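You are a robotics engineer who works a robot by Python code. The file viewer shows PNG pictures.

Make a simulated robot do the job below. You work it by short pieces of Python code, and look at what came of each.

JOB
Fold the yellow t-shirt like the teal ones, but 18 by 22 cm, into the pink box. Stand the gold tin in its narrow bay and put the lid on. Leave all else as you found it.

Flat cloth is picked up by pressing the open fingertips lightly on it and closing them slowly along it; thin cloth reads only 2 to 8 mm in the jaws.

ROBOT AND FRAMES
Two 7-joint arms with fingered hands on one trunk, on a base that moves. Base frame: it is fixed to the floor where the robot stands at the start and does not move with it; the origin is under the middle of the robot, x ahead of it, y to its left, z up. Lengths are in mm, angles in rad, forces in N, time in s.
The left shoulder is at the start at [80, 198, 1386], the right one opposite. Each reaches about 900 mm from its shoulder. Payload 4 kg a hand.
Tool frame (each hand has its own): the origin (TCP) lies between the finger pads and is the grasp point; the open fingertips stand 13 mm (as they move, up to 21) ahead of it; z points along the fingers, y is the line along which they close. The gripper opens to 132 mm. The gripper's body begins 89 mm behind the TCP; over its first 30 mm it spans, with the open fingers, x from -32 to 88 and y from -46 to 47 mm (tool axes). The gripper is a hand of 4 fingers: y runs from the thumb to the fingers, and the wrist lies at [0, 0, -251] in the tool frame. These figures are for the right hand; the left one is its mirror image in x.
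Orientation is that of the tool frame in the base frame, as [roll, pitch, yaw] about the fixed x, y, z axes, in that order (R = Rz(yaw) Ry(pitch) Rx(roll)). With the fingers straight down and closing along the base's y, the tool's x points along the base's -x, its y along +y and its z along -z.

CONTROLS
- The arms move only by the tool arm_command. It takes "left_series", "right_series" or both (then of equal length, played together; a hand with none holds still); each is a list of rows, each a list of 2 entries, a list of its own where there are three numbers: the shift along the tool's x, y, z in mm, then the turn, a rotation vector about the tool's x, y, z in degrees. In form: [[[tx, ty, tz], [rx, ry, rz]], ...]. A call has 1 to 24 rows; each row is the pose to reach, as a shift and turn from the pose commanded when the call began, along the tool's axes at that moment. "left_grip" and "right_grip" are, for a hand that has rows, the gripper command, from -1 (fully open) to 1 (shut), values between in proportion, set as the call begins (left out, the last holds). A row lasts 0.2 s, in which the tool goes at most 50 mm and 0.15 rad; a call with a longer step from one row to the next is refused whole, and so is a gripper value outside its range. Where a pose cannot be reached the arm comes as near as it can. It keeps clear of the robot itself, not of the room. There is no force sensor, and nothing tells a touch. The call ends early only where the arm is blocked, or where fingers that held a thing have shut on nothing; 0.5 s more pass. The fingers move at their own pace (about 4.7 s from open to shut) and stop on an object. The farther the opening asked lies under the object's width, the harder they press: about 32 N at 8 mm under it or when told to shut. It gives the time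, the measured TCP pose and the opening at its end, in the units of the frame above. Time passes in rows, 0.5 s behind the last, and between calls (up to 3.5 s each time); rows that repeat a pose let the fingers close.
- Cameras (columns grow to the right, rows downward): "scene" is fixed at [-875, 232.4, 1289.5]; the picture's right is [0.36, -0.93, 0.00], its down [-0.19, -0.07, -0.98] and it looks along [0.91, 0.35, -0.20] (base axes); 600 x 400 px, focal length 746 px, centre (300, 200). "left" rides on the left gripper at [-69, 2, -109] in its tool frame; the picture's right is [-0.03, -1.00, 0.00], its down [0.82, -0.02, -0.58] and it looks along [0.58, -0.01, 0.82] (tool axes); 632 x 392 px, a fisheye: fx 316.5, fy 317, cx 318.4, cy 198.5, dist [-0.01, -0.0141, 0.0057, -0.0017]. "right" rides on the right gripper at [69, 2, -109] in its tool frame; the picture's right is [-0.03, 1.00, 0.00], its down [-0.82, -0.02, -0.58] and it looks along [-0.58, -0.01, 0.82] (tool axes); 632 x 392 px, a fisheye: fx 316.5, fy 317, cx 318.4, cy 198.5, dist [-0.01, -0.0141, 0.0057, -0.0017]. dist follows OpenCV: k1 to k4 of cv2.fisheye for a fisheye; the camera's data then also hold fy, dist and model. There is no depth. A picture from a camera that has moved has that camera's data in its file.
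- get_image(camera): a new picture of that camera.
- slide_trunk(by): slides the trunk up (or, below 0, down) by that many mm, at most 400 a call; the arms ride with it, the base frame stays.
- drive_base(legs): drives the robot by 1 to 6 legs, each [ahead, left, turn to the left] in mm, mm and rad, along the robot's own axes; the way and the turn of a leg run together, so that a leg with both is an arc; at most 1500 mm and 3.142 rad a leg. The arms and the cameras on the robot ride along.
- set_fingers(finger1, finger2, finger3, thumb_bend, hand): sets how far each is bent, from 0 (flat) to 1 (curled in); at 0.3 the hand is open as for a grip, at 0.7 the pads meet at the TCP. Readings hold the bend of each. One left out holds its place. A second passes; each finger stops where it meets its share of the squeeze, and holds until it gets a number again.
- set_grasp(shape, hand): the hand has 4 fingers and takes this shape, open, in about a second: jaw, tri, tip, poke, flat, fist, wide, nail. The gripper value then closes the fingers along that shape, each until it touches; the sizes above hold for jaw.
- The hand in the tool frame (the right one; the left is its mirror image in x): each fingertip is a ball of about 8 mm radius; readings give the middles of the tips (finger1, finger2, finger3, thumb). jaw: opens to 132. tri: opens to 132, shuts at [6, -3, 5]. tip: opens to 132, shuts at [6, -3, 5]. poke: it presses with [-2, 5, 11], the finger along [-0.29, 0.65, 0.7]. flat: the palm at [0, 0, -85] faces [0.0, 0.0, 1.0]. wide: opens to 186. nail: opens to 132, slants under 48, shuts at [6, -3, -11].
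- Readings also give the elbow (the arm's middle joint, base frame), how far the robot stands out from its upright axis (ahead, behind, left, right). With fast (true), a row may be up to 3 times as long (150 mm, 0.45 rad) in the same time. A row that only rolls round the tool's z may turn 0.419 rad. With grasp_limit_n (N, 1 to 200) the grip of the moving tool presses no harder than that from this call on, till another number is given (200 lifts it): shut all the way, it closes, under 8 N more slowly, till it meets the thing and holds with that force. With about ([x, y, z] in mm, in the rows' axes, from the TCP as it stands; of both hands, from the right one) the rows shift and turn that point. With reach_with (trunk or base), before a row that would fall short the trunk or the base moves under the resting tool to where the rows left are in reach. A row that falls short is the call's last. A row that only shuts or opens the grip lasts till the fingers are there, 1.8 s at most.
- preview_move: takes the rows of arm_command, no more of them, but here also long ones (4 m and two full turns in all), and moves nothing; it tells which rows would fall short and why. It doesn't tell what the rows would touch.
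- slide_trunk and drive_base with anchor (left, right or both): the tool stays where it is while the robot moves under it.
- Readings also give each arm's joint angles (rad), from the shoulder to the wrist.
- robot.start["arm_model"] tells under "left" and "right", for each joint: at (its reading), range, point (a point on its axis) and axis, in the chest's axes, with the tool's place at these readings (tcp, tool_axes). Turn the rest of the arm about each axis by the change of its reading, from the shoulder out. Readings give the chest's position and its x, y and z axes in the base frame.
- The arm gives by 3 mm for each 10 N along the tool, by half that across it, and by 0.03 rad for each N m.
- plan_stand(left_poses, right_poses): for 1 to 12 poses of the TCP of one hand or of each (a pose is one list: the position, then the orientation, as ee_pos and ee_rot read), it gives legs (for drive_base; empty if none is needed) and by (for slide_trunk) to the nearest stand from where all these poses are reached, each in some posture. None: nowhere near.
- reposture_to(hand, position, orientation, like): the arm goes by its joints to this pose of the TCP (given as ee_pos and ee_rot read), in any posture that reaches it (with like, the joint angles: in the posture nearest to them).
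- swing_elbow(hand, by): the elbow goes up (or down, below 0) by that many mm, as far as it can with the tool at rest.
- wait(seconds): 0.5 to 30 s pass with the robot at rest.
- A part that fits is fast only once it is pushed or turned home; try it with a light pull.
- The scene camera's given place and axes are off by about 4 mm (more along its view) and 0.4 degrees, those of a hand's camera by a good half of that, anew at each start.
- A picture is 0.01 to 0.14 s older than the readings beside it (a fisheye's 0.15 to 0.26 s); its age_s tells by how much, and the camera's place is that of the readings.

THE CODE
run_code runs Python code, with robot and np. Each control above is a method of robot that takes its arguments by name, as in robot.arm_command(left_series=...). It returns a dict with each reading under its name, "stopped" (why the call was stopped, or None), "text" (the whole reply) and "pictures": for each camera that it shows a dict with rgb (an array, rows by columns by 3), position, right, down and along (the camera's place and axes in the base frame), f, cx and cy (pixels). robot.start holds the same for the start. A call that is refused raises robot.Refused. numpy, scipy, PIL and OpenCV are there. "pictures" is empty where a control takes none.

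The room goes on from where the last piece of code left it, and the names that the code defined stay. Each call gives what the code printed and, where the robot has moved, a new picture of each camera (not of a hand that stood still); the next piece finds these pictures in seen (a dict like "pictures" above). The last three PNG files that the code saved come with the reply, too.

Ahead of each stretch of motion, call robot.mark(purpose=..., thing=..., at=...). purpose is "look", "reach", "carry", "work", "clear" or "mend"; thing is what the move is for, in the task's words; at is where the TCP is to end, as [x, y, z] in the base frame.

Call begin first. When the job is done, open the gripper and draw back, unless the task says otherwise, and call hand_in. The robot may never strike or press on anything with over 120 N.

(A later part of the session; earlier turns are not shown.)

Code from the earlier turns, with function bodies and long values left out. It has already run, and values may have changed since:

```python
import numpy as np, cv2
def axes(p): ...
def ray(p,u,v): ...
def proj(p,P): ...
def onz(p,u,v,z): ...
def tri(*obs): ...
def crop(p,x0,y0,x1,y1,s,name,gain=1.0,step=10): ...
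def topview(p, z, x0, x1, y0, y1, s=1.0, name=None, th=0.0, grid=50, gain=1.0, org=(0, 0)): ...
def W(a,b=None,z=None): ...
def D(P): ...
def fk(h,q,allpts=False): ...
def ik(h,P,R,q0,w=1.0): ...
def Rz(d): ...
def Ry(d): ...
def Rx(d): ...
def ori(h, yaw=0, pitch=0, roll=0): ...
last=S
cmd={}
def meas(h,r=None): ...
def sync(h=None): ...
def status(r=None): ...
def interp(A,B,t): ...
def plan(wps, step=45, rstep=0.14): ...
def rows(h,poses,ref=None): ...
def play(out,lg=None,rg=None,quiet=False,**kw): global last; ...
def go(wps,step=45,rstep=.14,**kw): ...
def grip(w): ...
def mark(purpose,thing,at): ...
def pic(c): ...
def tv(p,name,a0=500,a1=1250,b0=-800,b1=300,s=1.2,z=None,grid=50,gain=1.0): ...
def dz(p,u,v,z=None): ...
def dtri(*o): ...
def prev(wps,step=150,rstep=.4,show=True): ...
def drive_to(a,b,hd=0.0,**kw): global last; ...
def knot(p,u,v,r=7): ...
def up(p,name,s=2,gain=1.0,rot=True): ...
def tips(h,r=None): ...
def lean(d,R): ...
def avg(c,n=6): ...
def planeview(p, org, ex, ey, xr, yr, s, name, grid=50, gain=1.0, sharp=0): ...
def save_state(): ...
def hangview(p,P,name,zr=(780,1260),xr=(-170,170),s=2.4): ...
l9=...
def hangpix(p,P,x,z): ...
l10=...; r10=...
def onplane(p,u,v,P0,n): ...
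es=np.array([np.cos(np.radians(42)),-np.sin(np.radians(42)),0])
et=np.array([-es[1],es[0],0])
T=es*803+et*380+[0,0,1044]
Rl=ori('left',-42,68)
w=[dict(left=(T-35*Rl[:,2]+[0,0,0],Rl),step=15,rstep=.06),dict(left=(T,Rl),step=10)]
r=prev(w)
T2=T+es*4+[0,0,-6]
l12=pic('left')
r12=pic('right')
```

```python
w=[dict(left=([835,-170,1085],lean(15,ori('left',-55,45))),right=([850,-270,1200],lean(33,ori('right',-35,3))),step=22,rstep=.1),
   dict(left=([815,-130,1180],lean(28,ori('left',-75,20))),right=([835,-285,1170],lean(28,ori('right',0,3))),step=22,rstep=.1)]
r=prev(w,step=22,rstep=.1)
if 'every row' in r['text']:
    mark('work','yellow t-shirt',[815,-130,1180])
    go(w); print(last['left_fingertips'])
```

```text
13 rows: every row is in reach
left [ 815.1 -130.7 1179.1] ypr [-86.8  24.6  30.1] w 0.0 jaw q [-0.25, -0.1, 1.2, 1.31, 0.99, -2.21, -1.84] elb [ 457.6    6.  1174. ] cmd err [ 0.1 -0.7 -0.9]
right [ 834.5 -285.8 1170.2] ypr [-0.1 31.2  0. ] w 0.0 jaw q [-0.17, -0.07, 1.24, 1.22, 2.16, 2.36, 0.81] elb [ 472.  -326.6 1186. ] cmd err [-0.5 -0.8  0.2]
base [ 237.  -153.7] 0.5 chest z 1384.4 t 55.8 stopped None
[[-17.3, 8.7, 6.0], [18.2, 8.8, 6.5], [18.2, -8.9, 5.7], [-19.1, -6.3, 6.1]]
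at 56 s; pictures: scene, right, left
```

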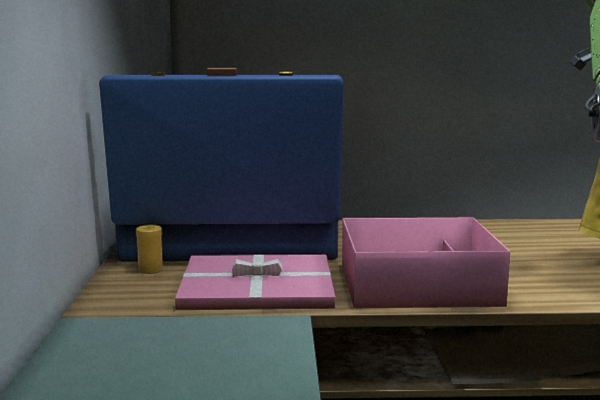

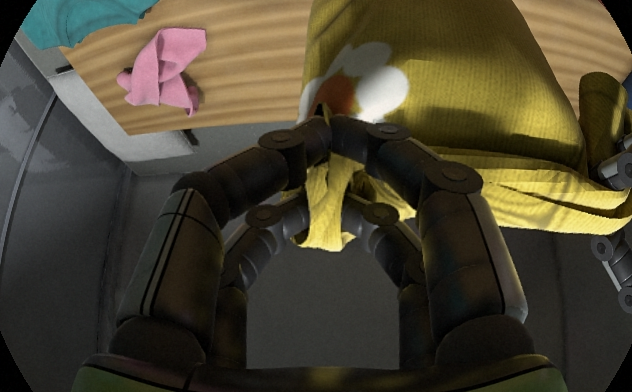

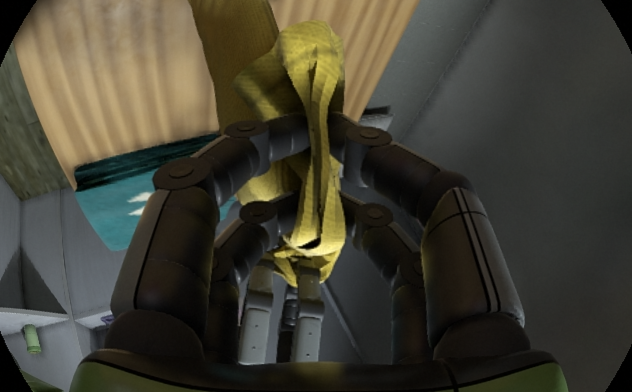

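```python
w=[dict(right=([830,-290,1170],None),n=5),
   dict(left=([820,-110,1230],lean(35,ori('left',-72,22))),right=([780,-350,1130],lean(15,ori('right',25,15))),step=25,rstep=.1),
   dict(left=([825,-100,1265],lean(40,ori('left',-70,25))),right=([730,-365,1010],ori('right',65,42)),step=30,rstep=.12)]
r=prev(w,step=22,rstep=.1)
if 'every row' in r['text']:
    mark('reach','yellow t-shirt',[730,-365,1010])
    go(w,rg=grip(100)); print(last['left_fingertips'])
    r13=avg('right'); l13=avg('left'); hangview(r13,[835,-125,0],'a.png',zr=(780,1260))
```

```text
17 rows: every row is in reach
left [ 824.  -101.1 1264.7] ypr [-92.   31.4  44.9] w 0.0 jaw q [-0.14, -0.13, 1.29, 1.43, 1.02, -2.09, -1.92] elb [ 456.7   22.6 1177. ] cmd err [-1.  -1.1 -0.3]
right [ 729.7 -365.  1009.2] ypr [65.1 42.3 -0.1] w 101.2 jaw q [0.46, 0.14, 0.12, 1.89, 2.87, 2.65, -0.7] elb [ 407.7 -397.7 1059. ] cmd err [-0.3 -0.  -0.8]
base [ 237.  -153.7] 0.5 chest z 1378.3 t 64.0 stopped None
[[-17.3, 8.7, 6.0], [18.2, 8.8, 6.5], [18.2, -8.9, 5.7], [-19.1, -6.3, 6.1]]
at 64 s; pictures: scene, right, left, a.png
```

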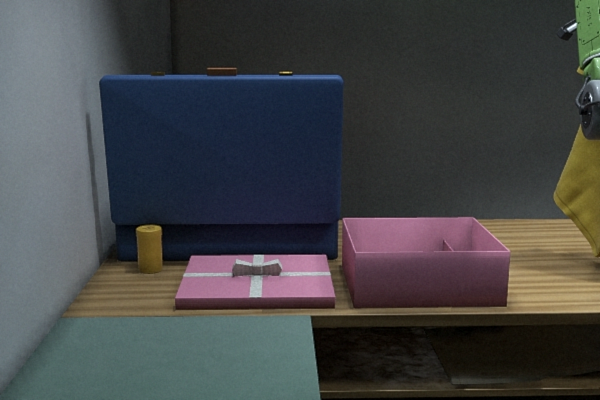

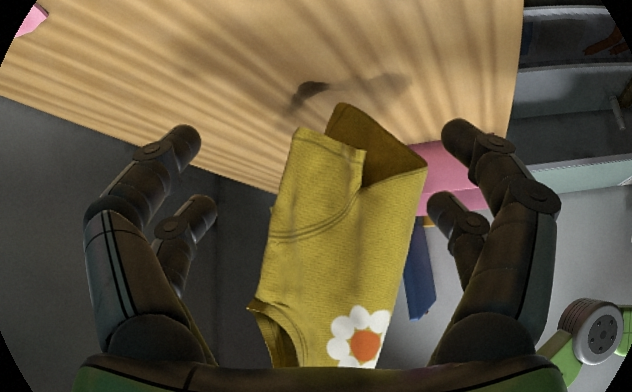

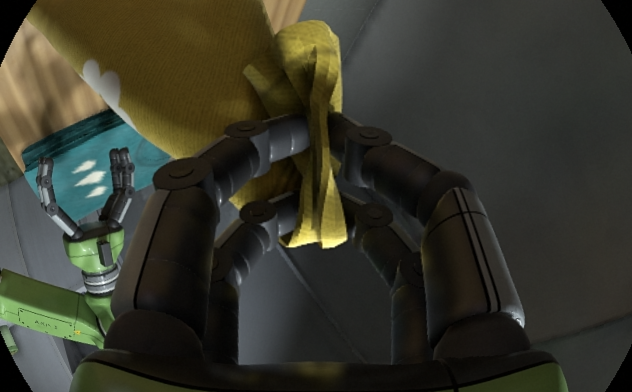

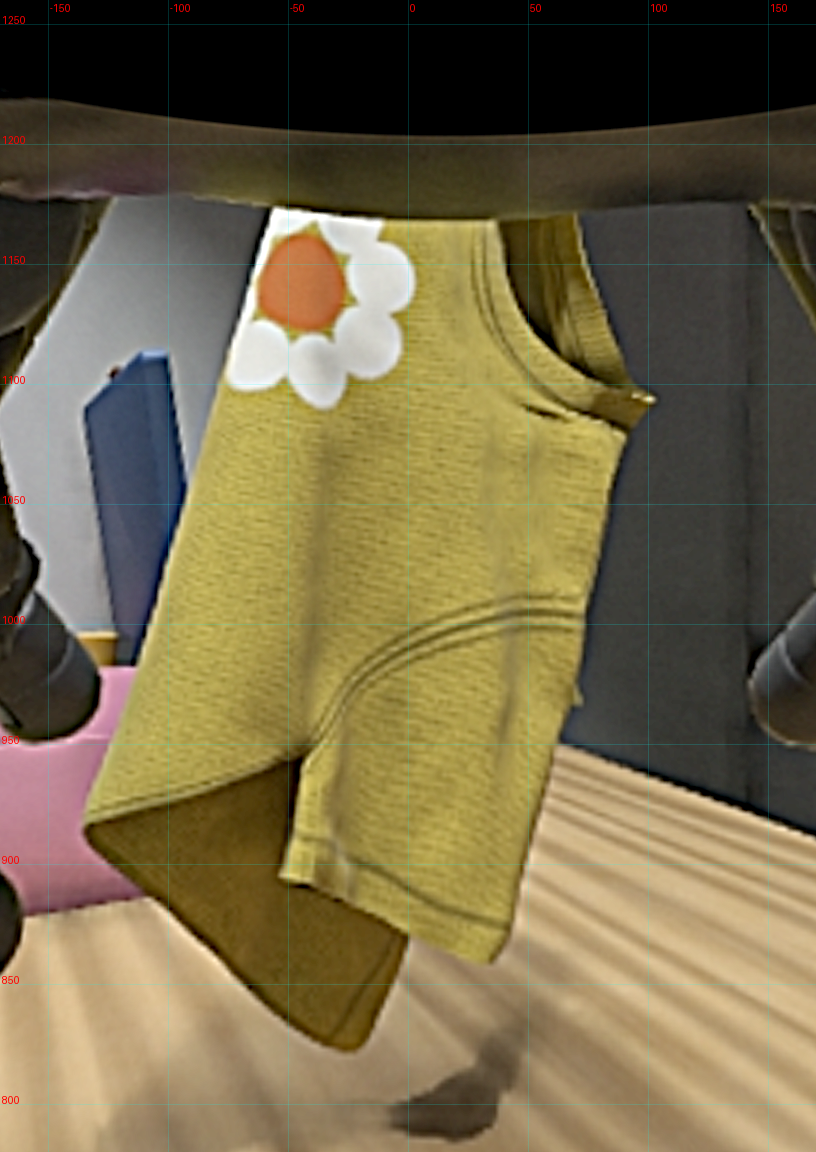

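```python
Rl=Rz(-48)@cmd['left'][1]
w=[dict(left=([800,-100,1270],Rl),right=([770,-370,1020],ori('right',88,48)),step=25,rstep=.09)]
r=prev(w,step=22,rstep=.1)
if 'every row' in r['text']:
    mark('reach','yellow t-shirt',[770,-370,1020])
    go(w,rg=grip(70)); print(last['left_fingertips'])
    r14=avg('right'); l14=avg('left'); sc14=pic('scene'); hangview(r14,[810,-170,0],'a.png',zr=(780,1260))
```

```text
10 rows: every row is in reach
left [ 798.8 -100.8 1270.2] ypr [-140.3   31.3   45.3] w 0.0 jaw q [0.11, 0.17, 1.32, 0.86, 2.03, -2.53, -2.3] elb [ 509.8   65.8 1235. ] cmd err [-1.2 -0.8  0.2]
right [ 769.2 -369.5 1019.6] ypr [88.5 48.1 -0.4] w 69.6 jaw q [0.44, 0.22, 0.62, 1.05, 2.72, 2.89, -1.34] elb [ 484.8 -431.  1129. ] cmd err [-0.8  0.5 -0.4]
base [ 237.  -153.7] 0.5 chest z 1378.4 t 70.4 stopped None
[[-18.2, 10.0, 5.9], [18.2, 8.8, 6.5], [18.2, -6.3, 6.2], [-19.1, -6.3, 6.1]]
at 71 s; pictures: scene, right, left, a.png
```

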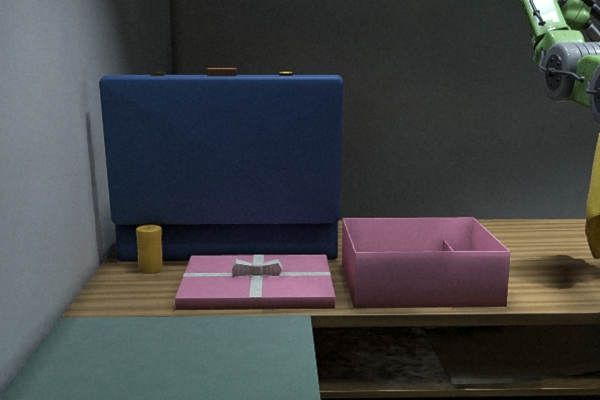

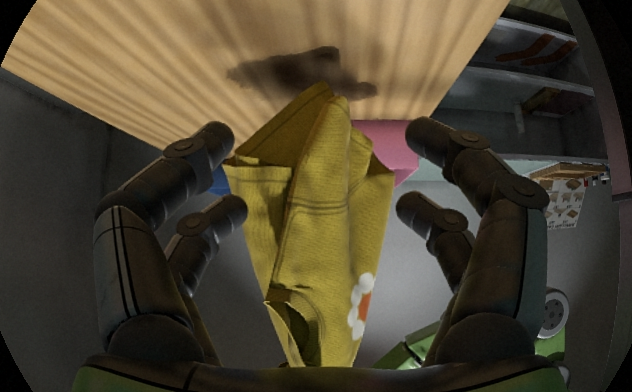

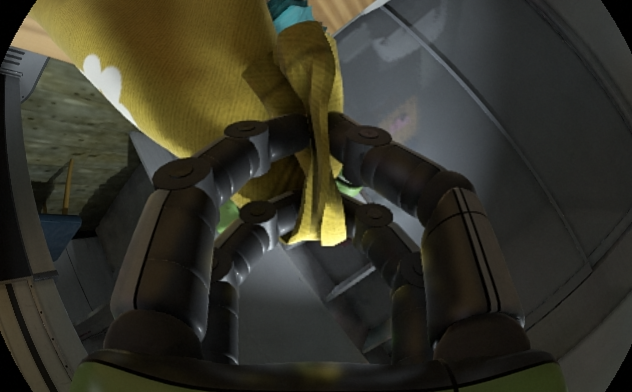

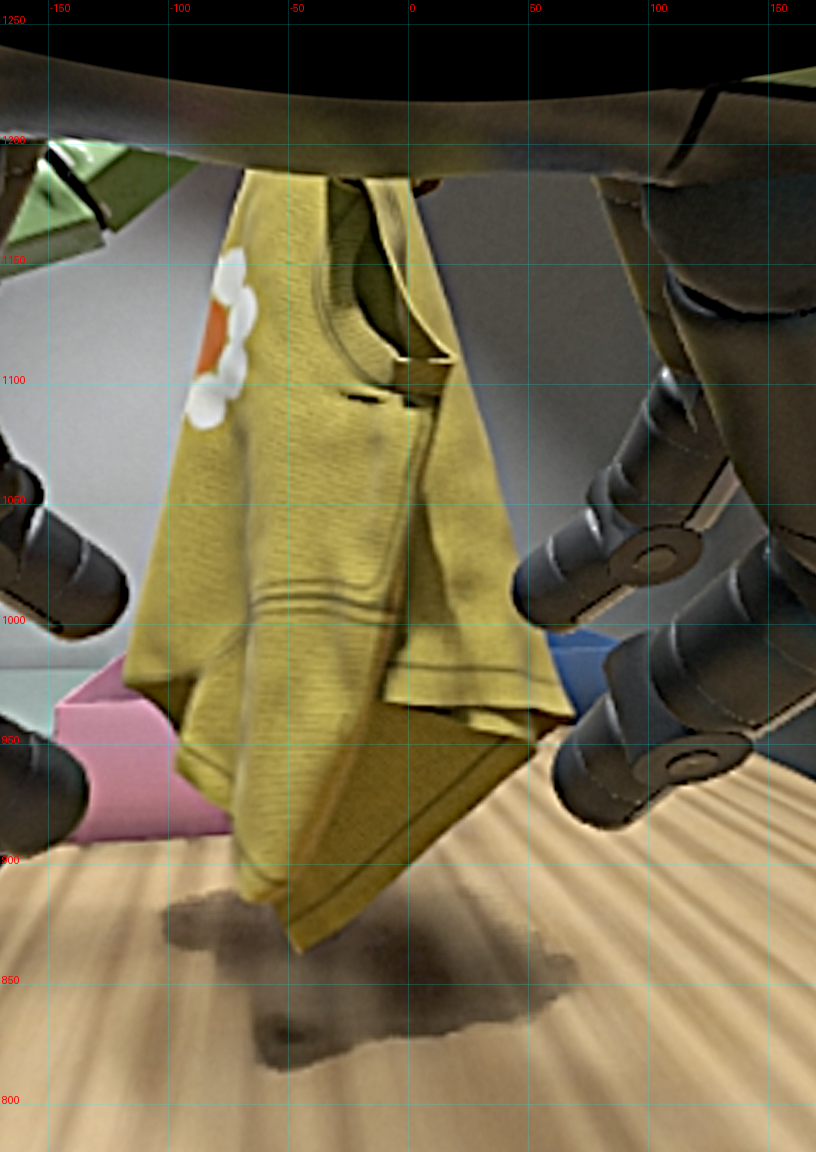

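```python
def moved(p,P0,P1,deg):
    q=dict(p); R=Rz(deg)
    q['position']=W(R@(D(p['position'])-np.array(P0))+np.array(P1))
    for k in('right','down','along'): q[k]=R@np.array(p[k])
    return q
r13m=moved(r13,[824,-101.1,1264.7],[798.8,-100.8,1270.2],-48.3)
crop(r13,230,90,440,370,4,'a.png',1.2); crop(r14,210,70,420,370,4,'b.png',1.3)
print('shoulder',dtri((r13m,268,237),(r14,287,205)))
print('collar tip',dtri((r13m,247,307),(r14,264,303)))
print('sleeve tip',dtri((r13m,299,127),(r14,336,96)))
print('flower',dtri((r13m,363,345),(r14,365,305)))
```

```text
shoulder (array([ 807.7, -195.1, 1010.5]), [0.2, 0.2])
collar tip (array([ 826.1, -220.8, 1100. ]), [0.9, 0.9])
sleeve tip (array([ 756.9, -166.5,  884.9]), [0.8, 0.8])
flower (array([ 725.4, -106.6, 1130.7]), [2.0, 2.0])
at 71 s; pictures: a.png, b.png
```

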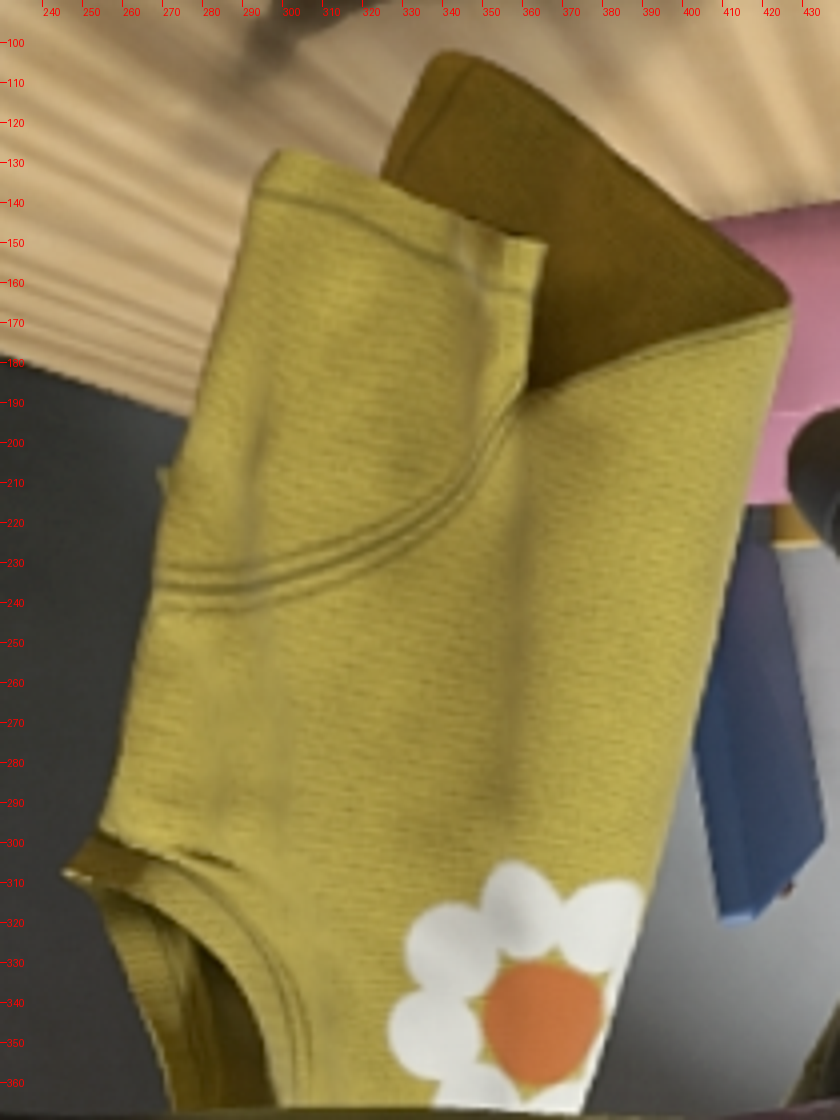

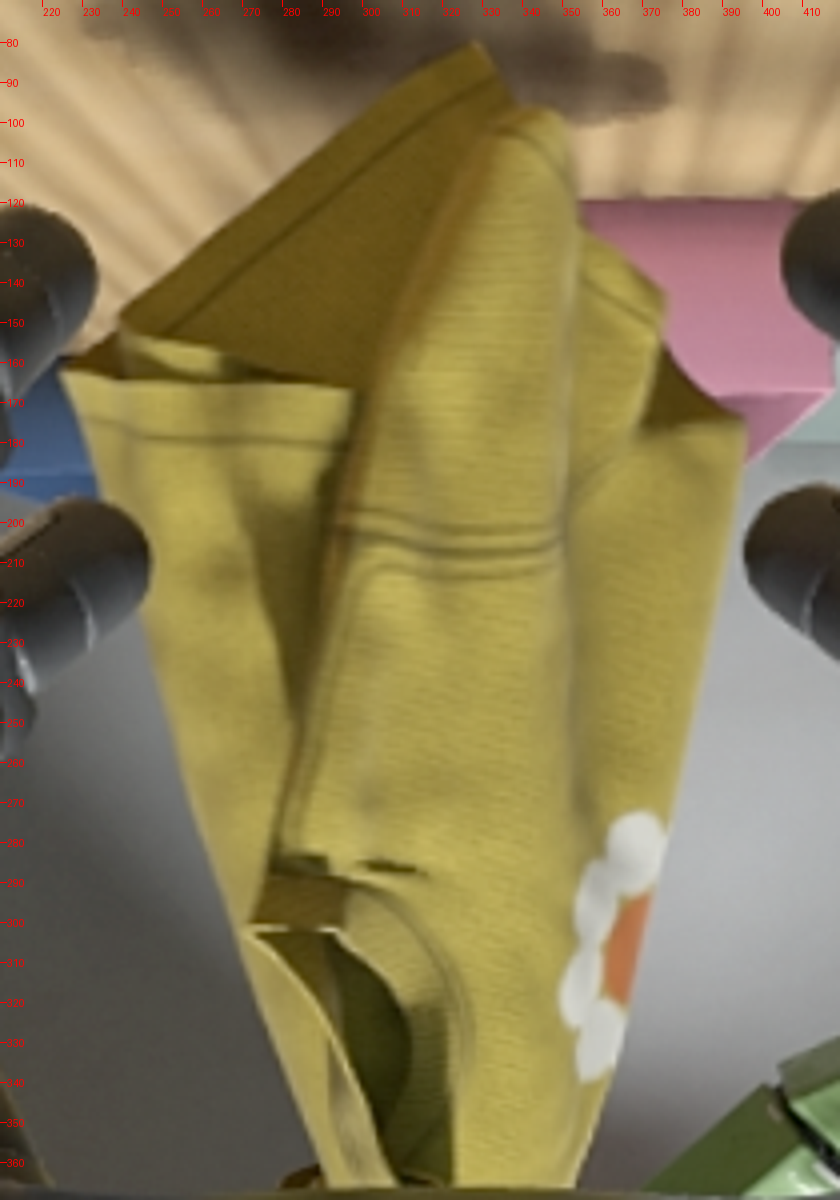

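```python
Rr=ori('right',110,57); T=np.array([783,-181,990.])
w=[dict(right=(T-70*Rr[:,2]+[0,0,-15],Rr),step=30,rstep=.1),dict(right=(T,Rr),step=14)]
r=prev(w,step=22,rstep=.1)
if 'every row' in r['text']:
    mark('reach','yellow t-shirt',T)
    go(w,rg=grip(60)); r15=avg('right',3); up(r15,'a.png',gain=1.4)
    print('shoulder px',proj(r15,W([807.7,-195.1,1010.5])))
```

```text
10 rows: right hand would fall short: row 5, 6, 7, 8, 9, 10 (row 5: joint 5, 6 at its end (1 is at the shoulder); short by 10.0 mm and 0.035 rad; another posture of the arm reaches the last pose; with reach_with the robot looks for a place from which the rows are in reach)
at 74 s; pictures: scene
```

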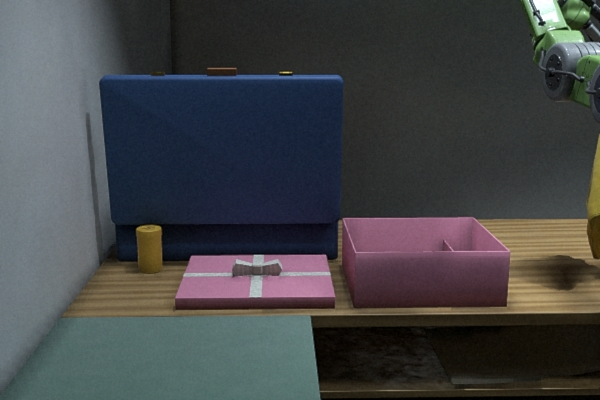

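```python
for yaw,pt,rl in ((100,57,0),(95,55,0),(110,40,0),(105,45,0),(100,50,-15),(110,45,-20),(105,35,0),(90,55,0)):
    Rr=ori('right',yaw,pt,rl)
    w=[dict(right=(T-70*Rr[:,2]+[0,0,-15],Rr),step=30,rstep=.1),dict(right=(T,Rr),step=14)]
    print(yaw,pt,rl,Rr[:,2]*100,end=' '); r=prev(w,step=22,rstep=.1)
```

```text
100 57 0 [-14.6  82.6 -54.5] 10 rows: right hand would fall short: row 3, 4, 5, 6, 7, 8, 9, 10 (row 3: joint 5, 6 at its end (1 is at the shoulder); short by 6.0 mm and 0.017 rad; another posture of the arm reaches the last pose; with reach_with the robot looks for a place from which the rows are in reach)
95 55 0 [ -7.1  81.6 -57.4] 10 rows: right hand would fall short: row 3, 4, 5, 6, 7, 8, 9, 10 (row 3: joint 5, 6 at its end (1 is at the shoulder); short by 15.0 mm and 0.017 rad; another posture of the arm reaches the last pose; with reach_with the robot looks for a place from which the rows are in reach)
110 40 0 [-22.   60.4 -76.6] 10 rows: every row is in reach
105 45 0 [-18.3  68.3 -70.7] 10 rows: right hand would fall short: row 9, 10 (row 9: joint 5 at its end (1 is at the shoulder); short by 8.0 mm and 0.0 rad; another posture of the arm reaches the last pose; with reach_with the robot looks for a place from which the rows are in reach)
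100 50 -15 [ 12.6  77.4 -62.1] 10 rows: right hand would fall short: row 2, 3, 4, 5, 6, 7, 8, 9, 10 (row 2: joint 5 at its end (1 is at the shoulder); short by 7.0 mm and 0.017 rad; another posture of the arm reaches the last pose; with reach_with the robot looks for a place from which the rows are in reach)
110 45 -20 [  9.4  74.1 -66.4] 10 rows: right hand would fall short: row 3, 4, 5, 6, 7, 8, 9, 10 (row 3: joint 5 at its end (1 is at the shoulder); short by 23.0 mm and 0.052 rad; another posture of the arm reaches the last pose; with reach_with the robot looks for a place from which the rows are in reach)
105 35 0 [-14.8  55.4 -81.9] 11 rows: every row is in reach
90 55 0 [  0.   81.9 -57.4] 10 rows: right hand would fall short: row 3, 4, 5, 6, 7, 8, 9, 10 (row 3: joint 5, 6 at its end (1 is at the shoulder); short by 26.0 mm and 0.017 rad; another posture of the arm reaches the last pose; with reach_with the robot looks for a place from which the rows are in reach)
at 78 s; pictures: scene
```

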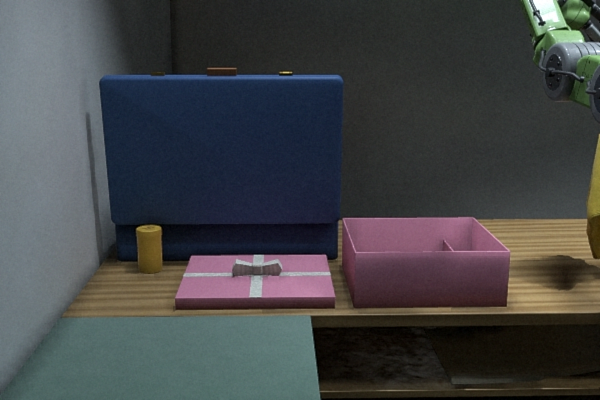

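```python
print('pleat@seam',dtri((r13m,292,236),(r14,349,205)))
print('edge@seam',dtri((r13m,268,236),(r14,293,201)))
print('armpit',dtri((r13m,361,190),(r14,369,180)))
print('sleeve under tip',dtri((r13m,366,150),(r14,376,143)))
print('sleeve tip',dtri((r13m,299,127),(r14,340,96)))
T=np.array([772,-172,972.])
for yaw,pt,rl in ((110,42,0),(115,46,0),(120,50,0),(105,42,0),(110,50,10),(100,50,15)):
    Rr=ori('right',yaw,pt,rl)
    w=[dict(right=(T-np.array([-20,65,-10]),Rr),step=30,rstep=.1),dict(right=(T,Rr),step=14)]
    print(yaw,pt,rl,Rr[:,2]*100,end=' '); r=prev(w,step=22,rstep=.1)
```

```text
pleat@seam (array([ 747.5, -176.5, 1012.4]), [2.2, 2.2])
edge@seam (array([ 801.8, -195.9, 1008.4]), [1.3, 1.3])
armpit (array([ 717.7, -108. ,  970.7]), [2.3, 2.3])
sleeve under tip (array([ 706.9, -104.9,  925.6]), [1.3, 1.3])
sleeve tip (array([ 752.6, -167.7,  886.2]), [0.1, 0.1])
110 42 0 [-22.9  62.9 -74.3] 10 rows: every row is in reach
115 46 0 [-30.4  65.2 -69.5] 10 rows: every row is in reach
120 50 0 [-38.3  66.3 -64.3] 11 rows: every row is in reach
105 42 0 [-17.3  64.6 -74.3] 10 rows: right hand would fall short: row 9, 10 (row 9: joint 5 at its end (1 is at the shoulder); short by 7.0 mm and 0.0 rad; another posture of the arm reaches the last pose; with reach_with the robot looks for a place from which the rows are in reach)
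110 50 10 [-42.1  65.  -63.3] 11 rows: every row is in reach
100 50 15 [-38.3  68.4 -62.1] 10 rows: right hand would fall short: row 10 (row 10: joint 5 at its end (1 is at the shoulder); short by 7.0 mm and 0.0 rad; another posture of the arm reaches the last pose; with reach_with the robot looks for a place from which the rows are in reach)
at 82 s; pictures: scene
```

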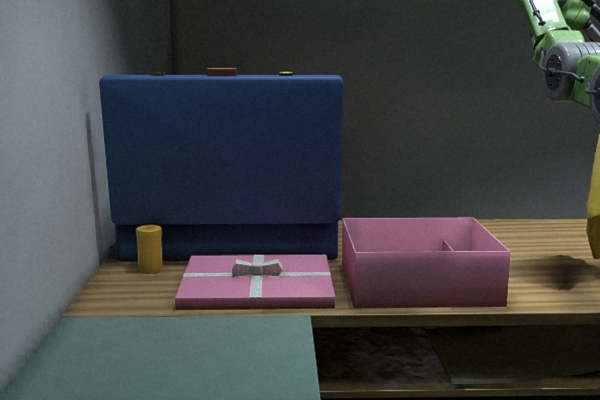

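```python
T=np.array([772,-184,972.]); Rr=ori('right',122,52)
w=[dict(right=(T-np.array([-30,60,-10]),Rr),step=30,rstep=.1),dict(right=(T,Rr),step=14)]
r=prev(w,step=22,rstep=.1)
if 'every row' in r['text']:
    mark('reach','yellow t-shirt',T)
    go(w,rg=grip(66)); r15=avg('right',3); up(r15,'a.png',gain=1.4)
    print('shoulder px',proj(r15,W([801.8,-195.9,1008.4])))
```

```text
11 rows: every row is in reach
left [ 799.   -99.9 1270. ] ypr [-140.2   31.3   45.3] w 0.0 jaw q [0.11, 0.18, 1.32, 0.85, 2.04, -2.53, -2.29] elb [ 510.7   65.5 1234. ] cmd err [-1.   0.1  0. ]
right [ 771.6 -183.   971.8] ypr [122.5  51.8  -0.5] w 65.6 jaw q [0.0, 0.61, 0.29, 0.67, 2.86, 2.66, -1.48] elb [ 567.4 -352.2 1163. ] cmd err [-0.4  1.  -0.2]
base [ 237.  -153.7] 0.5 chest z 1375.9 t 87.8 stopped None
shoulder px [262.7 289.2]
at 88 s; pictures: scene, right, a.png
```

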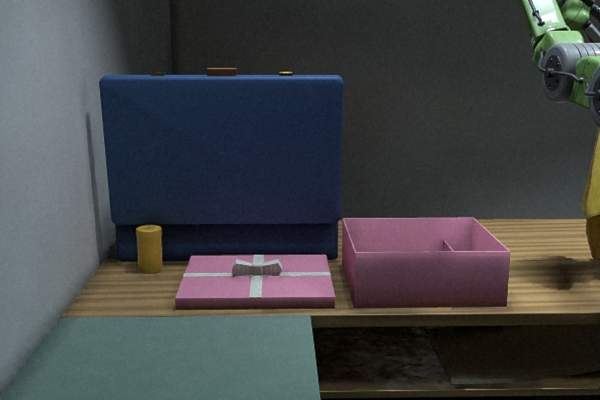

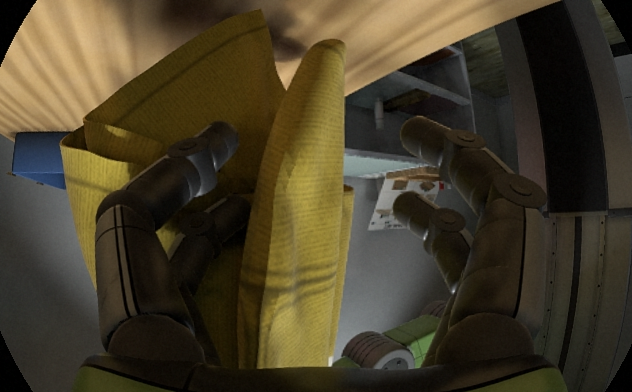

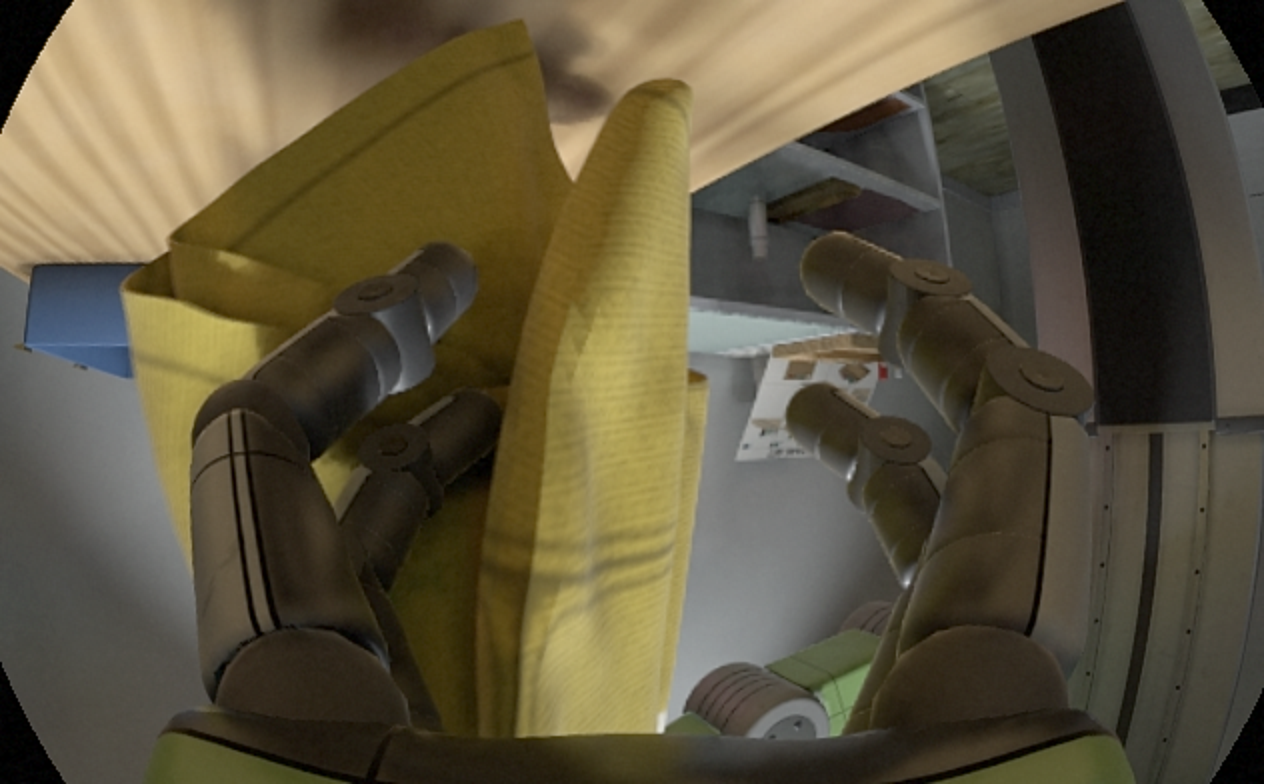

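```python
T2=T+np.array([0.85,0.53,0])*6+np.array([-.53,.85,0])*4
go([dict(right=(T2,None),n=2),dict(right=(T2,None),n=10)],rg=1)
print(last['right_fingertips'])
r16=pic('right'); up(r16,'a.png',gain=1.4)
```

```text
left [ 799.3 -100.  1269.8] ypr [-140.2   31.3   45.3] w 0.0 jaw q [0.11, 0.18, 1.32, 0.85, 2.04, -2.53, -2.29] elb [ 509.8   65.8 1234. ] cmd err [-0.7 -0.  -0.2]
right [ 775.2 -177.1  971.8] ypr [122.4  51.9  -0.5] w 0.0 jaw q [-0.0, 0.66, 0.19, 0.72, 2.87, 2.65, -1.46] elb [ 570.4 -350.2 1162. ] cmd err [ 0.2  0.3 -0.2]
base [ 237.  -153.7] 0.5 chest z 1376.1 t 94.8 stopped None
[[18.0, 10.0, 6.0], [-18.0, 9.5, 6.3], [-17.9, -7.3, 7.2], [17.3, -5.7, 6.1]]
at 95 s; pictures: scene, right, a.png
```

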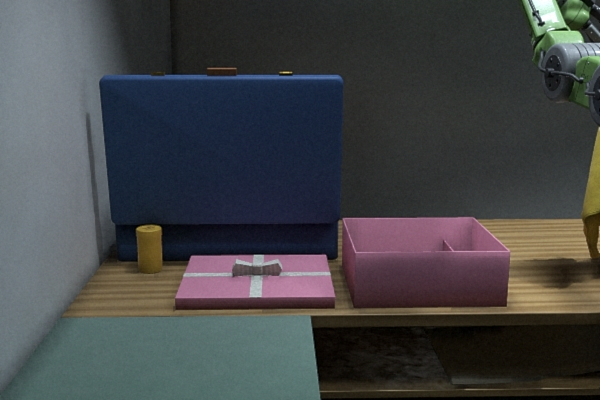

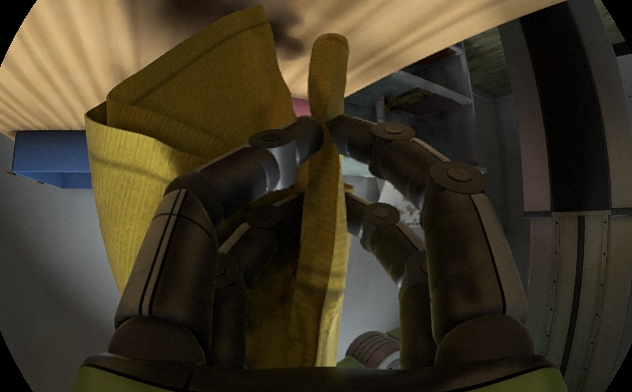

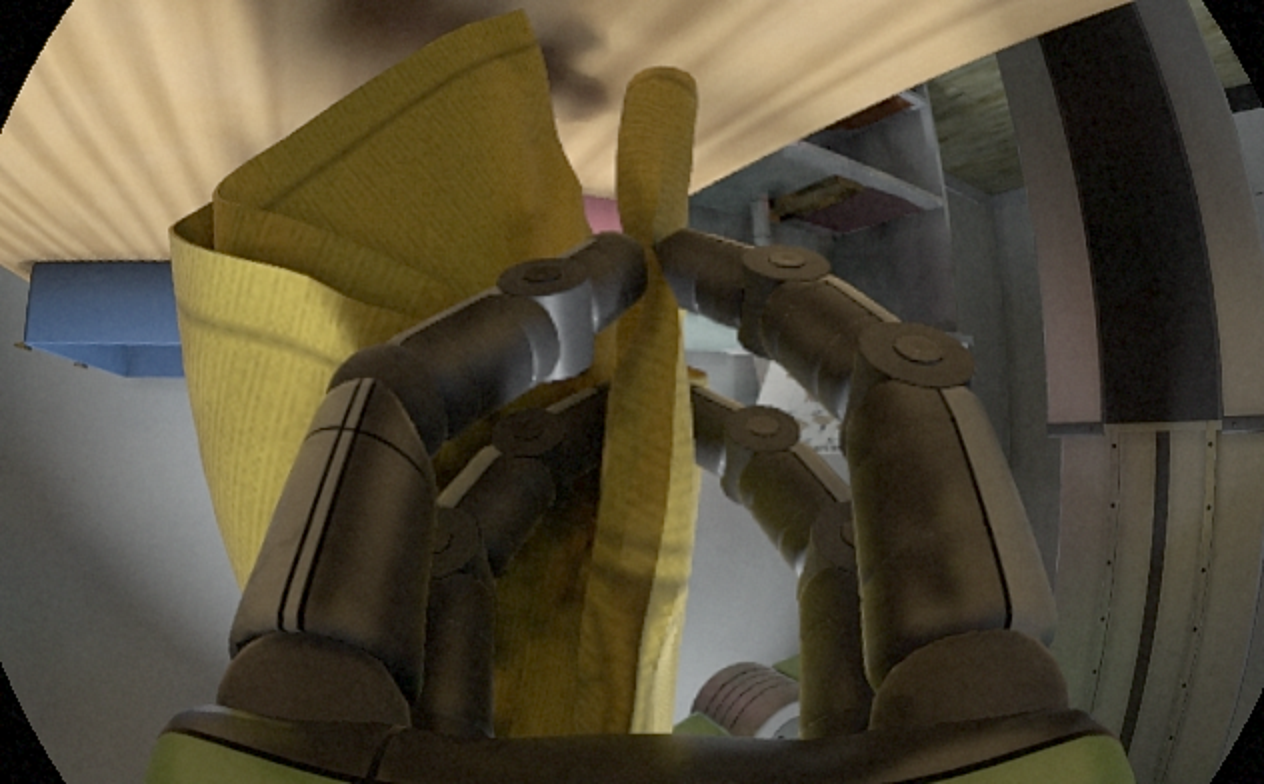

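```python
w=[dict(left=([830,-55,1250],lean(35,ori('left',-105,20))),right=([820,-265,1065],lean(12,ori('right',105,25))),step=25,rstep=.09),
   dict(left=([920,-8,1225],lean(35,ori('left',-90,3))),right=([920,-308,1225],lean(35,ori('right',90,-5))),step=25,rstep=.09)]
r=prev(w,step=22,rstep=.1)
if 'every row' in r['text']:
    mark('work','yellow t-shirt',[920,-308,1225])
    go(w); print(last['left_fingertips'],last['right_fingertips'])
```

```text
17 rows: every row is in reach
left [ 919.6   -8.3 1224.8] ypr [-92.    2.3  35.2] w 0.0 jaw q [-0.09, 0.41, 0.93, 1.12, 0.87, -2.33, -2.22] elb [ 550.5   22.4 1219. ] cmd err [-0.4 -0.3 -0.2]
right [ 919.6 -307.6 1226. ] ypr [ 87.1  -3.9 -35.2] w 0.0 jaw q [-0.14, 0.5, 0.72, 1.29, 2.0, 2.46, -0.89] elb [ 565.5 -316.9 1206.9] cmd err [-0.4  0.4  1. ]
base [ 237.  -153.7] 0.5 chest z 1376.4 t 102.4 stopped None
[[-18.2, 10.0, 5.9], [18.2, 8.8, 6.5], [18.2, -6.3, 6.2], [-19.1, -6.3, 6.1]] [[18.1, 8.8, 6.0], [-18.1, 8.2, 6.5], [-18.2, -8.3, 7.2], [18.8, -6.1, 5.6]]
at 102 s; pictures: scene, right, left
```

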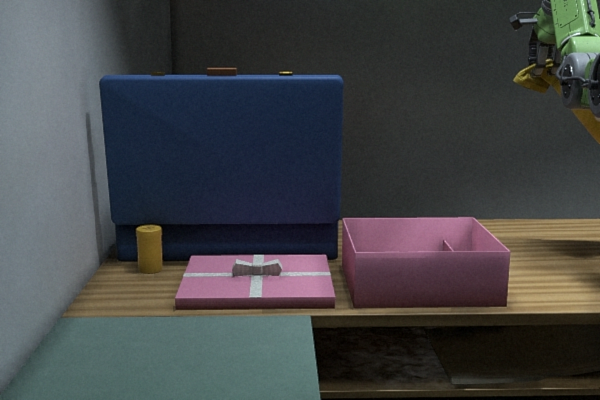

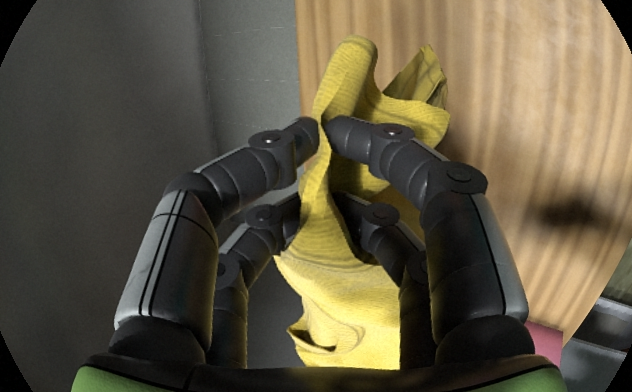

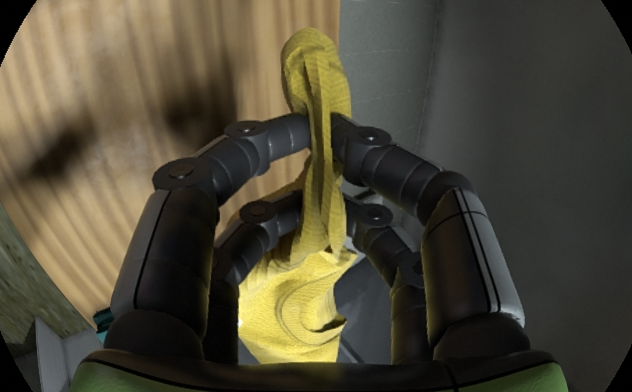

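```python
r17,l17,sc17=avg('right',3),avg('left',3),avg('scene',3)
crop(r17,220,20,480,380,3,'a.png',1.0); crop(l17,190,10,400,380,3,'b.png',1.0); crop(sc17,490,0,600,280,4,'c.png',1.3)
print(D(r17['position']),D(l17['position']))
for z in (850,880,910): print(z,dz(r17,428,44,z))
print(dtri((r17,287,330),(l17,345,318)))
```

```text
[ 850.7 -366.8 1317.3] [ 857.5   66.9 1309.5]
850 [ 986.5 -353.2  850. ]
880 [ 977.8 -354.   880. ]
910 [ 969.1 -354.9  910. ]
(array([ 957.5, -166.9, 1215.5]), [1.4, 1.4])
at 106 s; pictures: a.png, b.png, c.png
```

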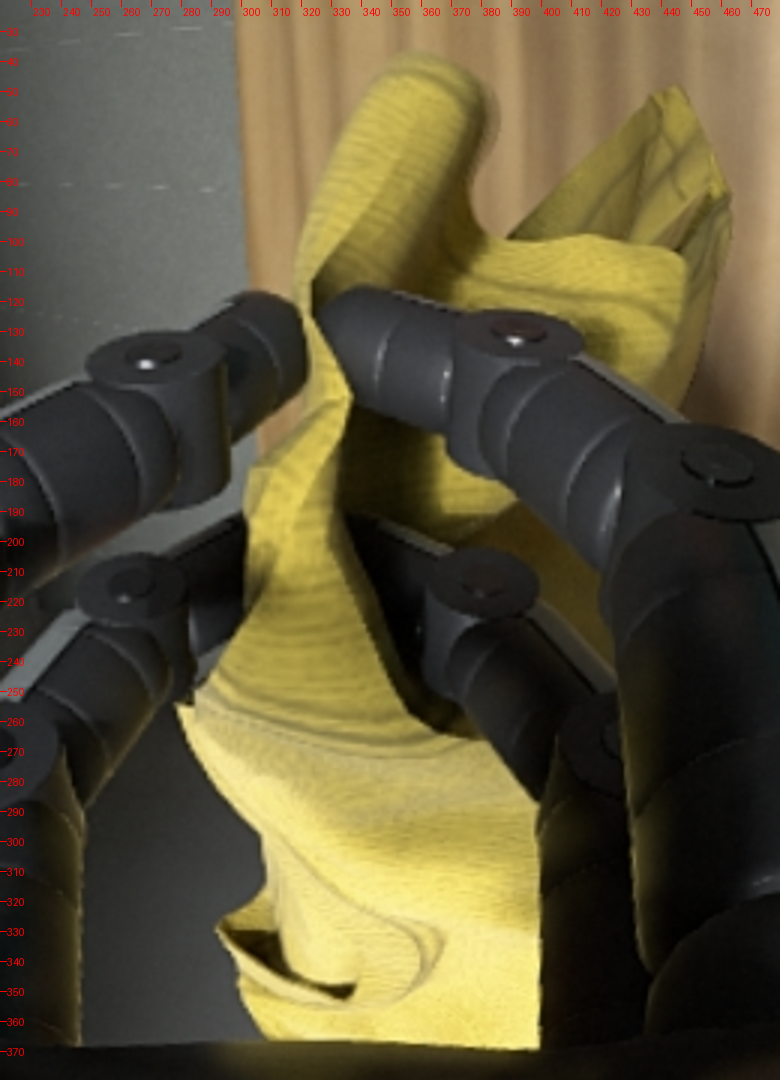

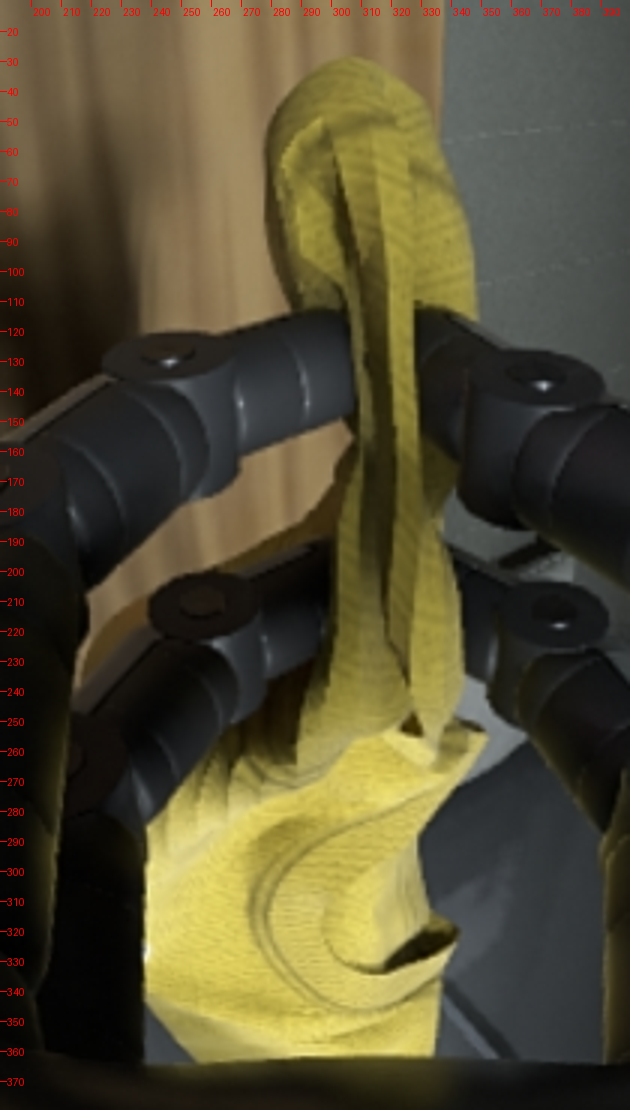

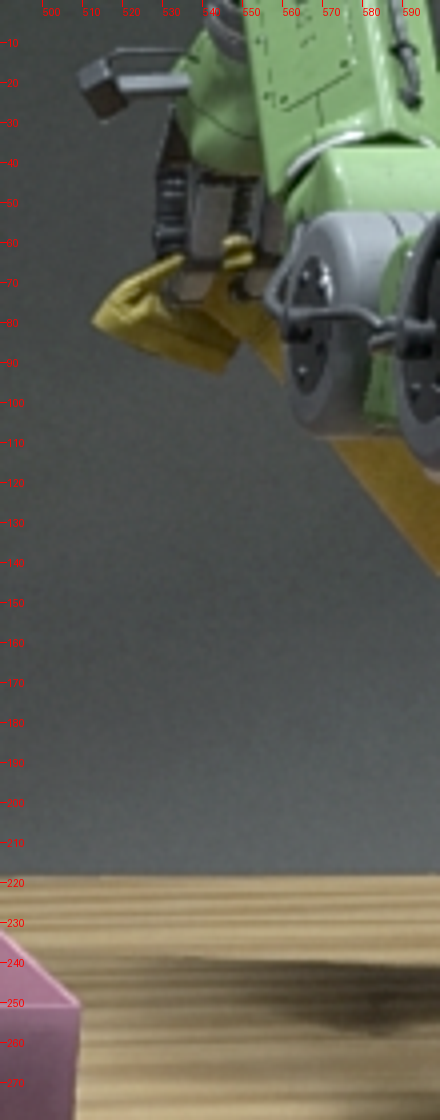

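```python
print(last['right_bend'])
mark('mend','yellow t-shirt',cmd['right'][0])
last=robot.set_fingers(finger1=0.8,thumb_bend=0.8,finger2=0.6,finger3=0.55,hand='right')
status(); print(last['right_fingertips'],last['right_bend'])
```

```text
[0.69, 0.7, 0.69, 0.7]
left [ 919.4   -8.2 1224.9] ypr [-92.    2.3  35.3] w 0.0 jaw q [-0.09, 0.41, 0.93, 1.12, 0.87, -2.33, -2.22] elb [ 549.6   22.8 1218. ] cmd err [-0.6 -0.2 -0.1]
right [ 919.  -308.  1225.9] ypr [ 87.1  -3.9 -35.3] w 0.2 fingers q [-0.14, 0.5, 0.72, 1.3, 2.01, 2.46, -0.89] elb [ 564.2 -317.5 1206. ] cmd err [-1.  -0.   0.9]
base [ 237.  -153.7] 0.5 chest z 1376.4 t 107.4 stopped None
[[17.7, 11.6, 4.5], [-18.5, 23.9, 4.8], [-17.2, -33.9, 4.7], [17.5, -1.8, 1.5]] [0.67, 0.6, 0.55, 0.71]
at 107 s; pictures: scene
```

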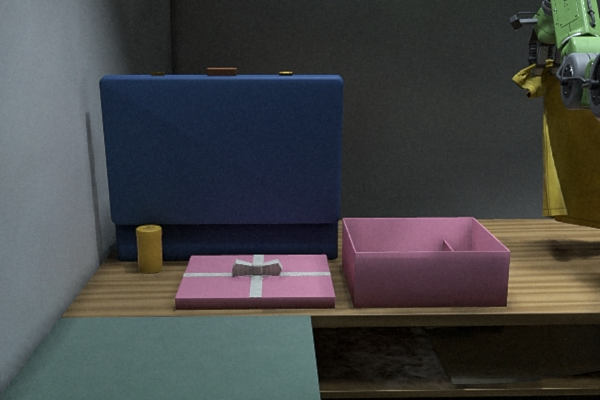

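```python
r18,l18,sc18=avg('right',3),avg('left',3),avg('scene',3)
up(r18,'a.png'); up(l18,'b.png'); crop(sc18,490,0,600,280,4,'c.png',1.3)
for a in (900,930,960): print(a,onplane(sc18,544,216,[a,0,0],np.array([1,0,0])),onplane(sc18,599,227,[a,0,0],np.array([1,0,0])))
```

```text
900 [900.  -28.3 911.4] [ 900.  -154.6  885.5]
930 [930.  -38.8 904.4] [ 930.  -167.5  878.1]
960 [960.  -49.4 897.4] [ 960.  -180.3  870.6]
at 111 s; pictures: a.png, b.png, c.png
```

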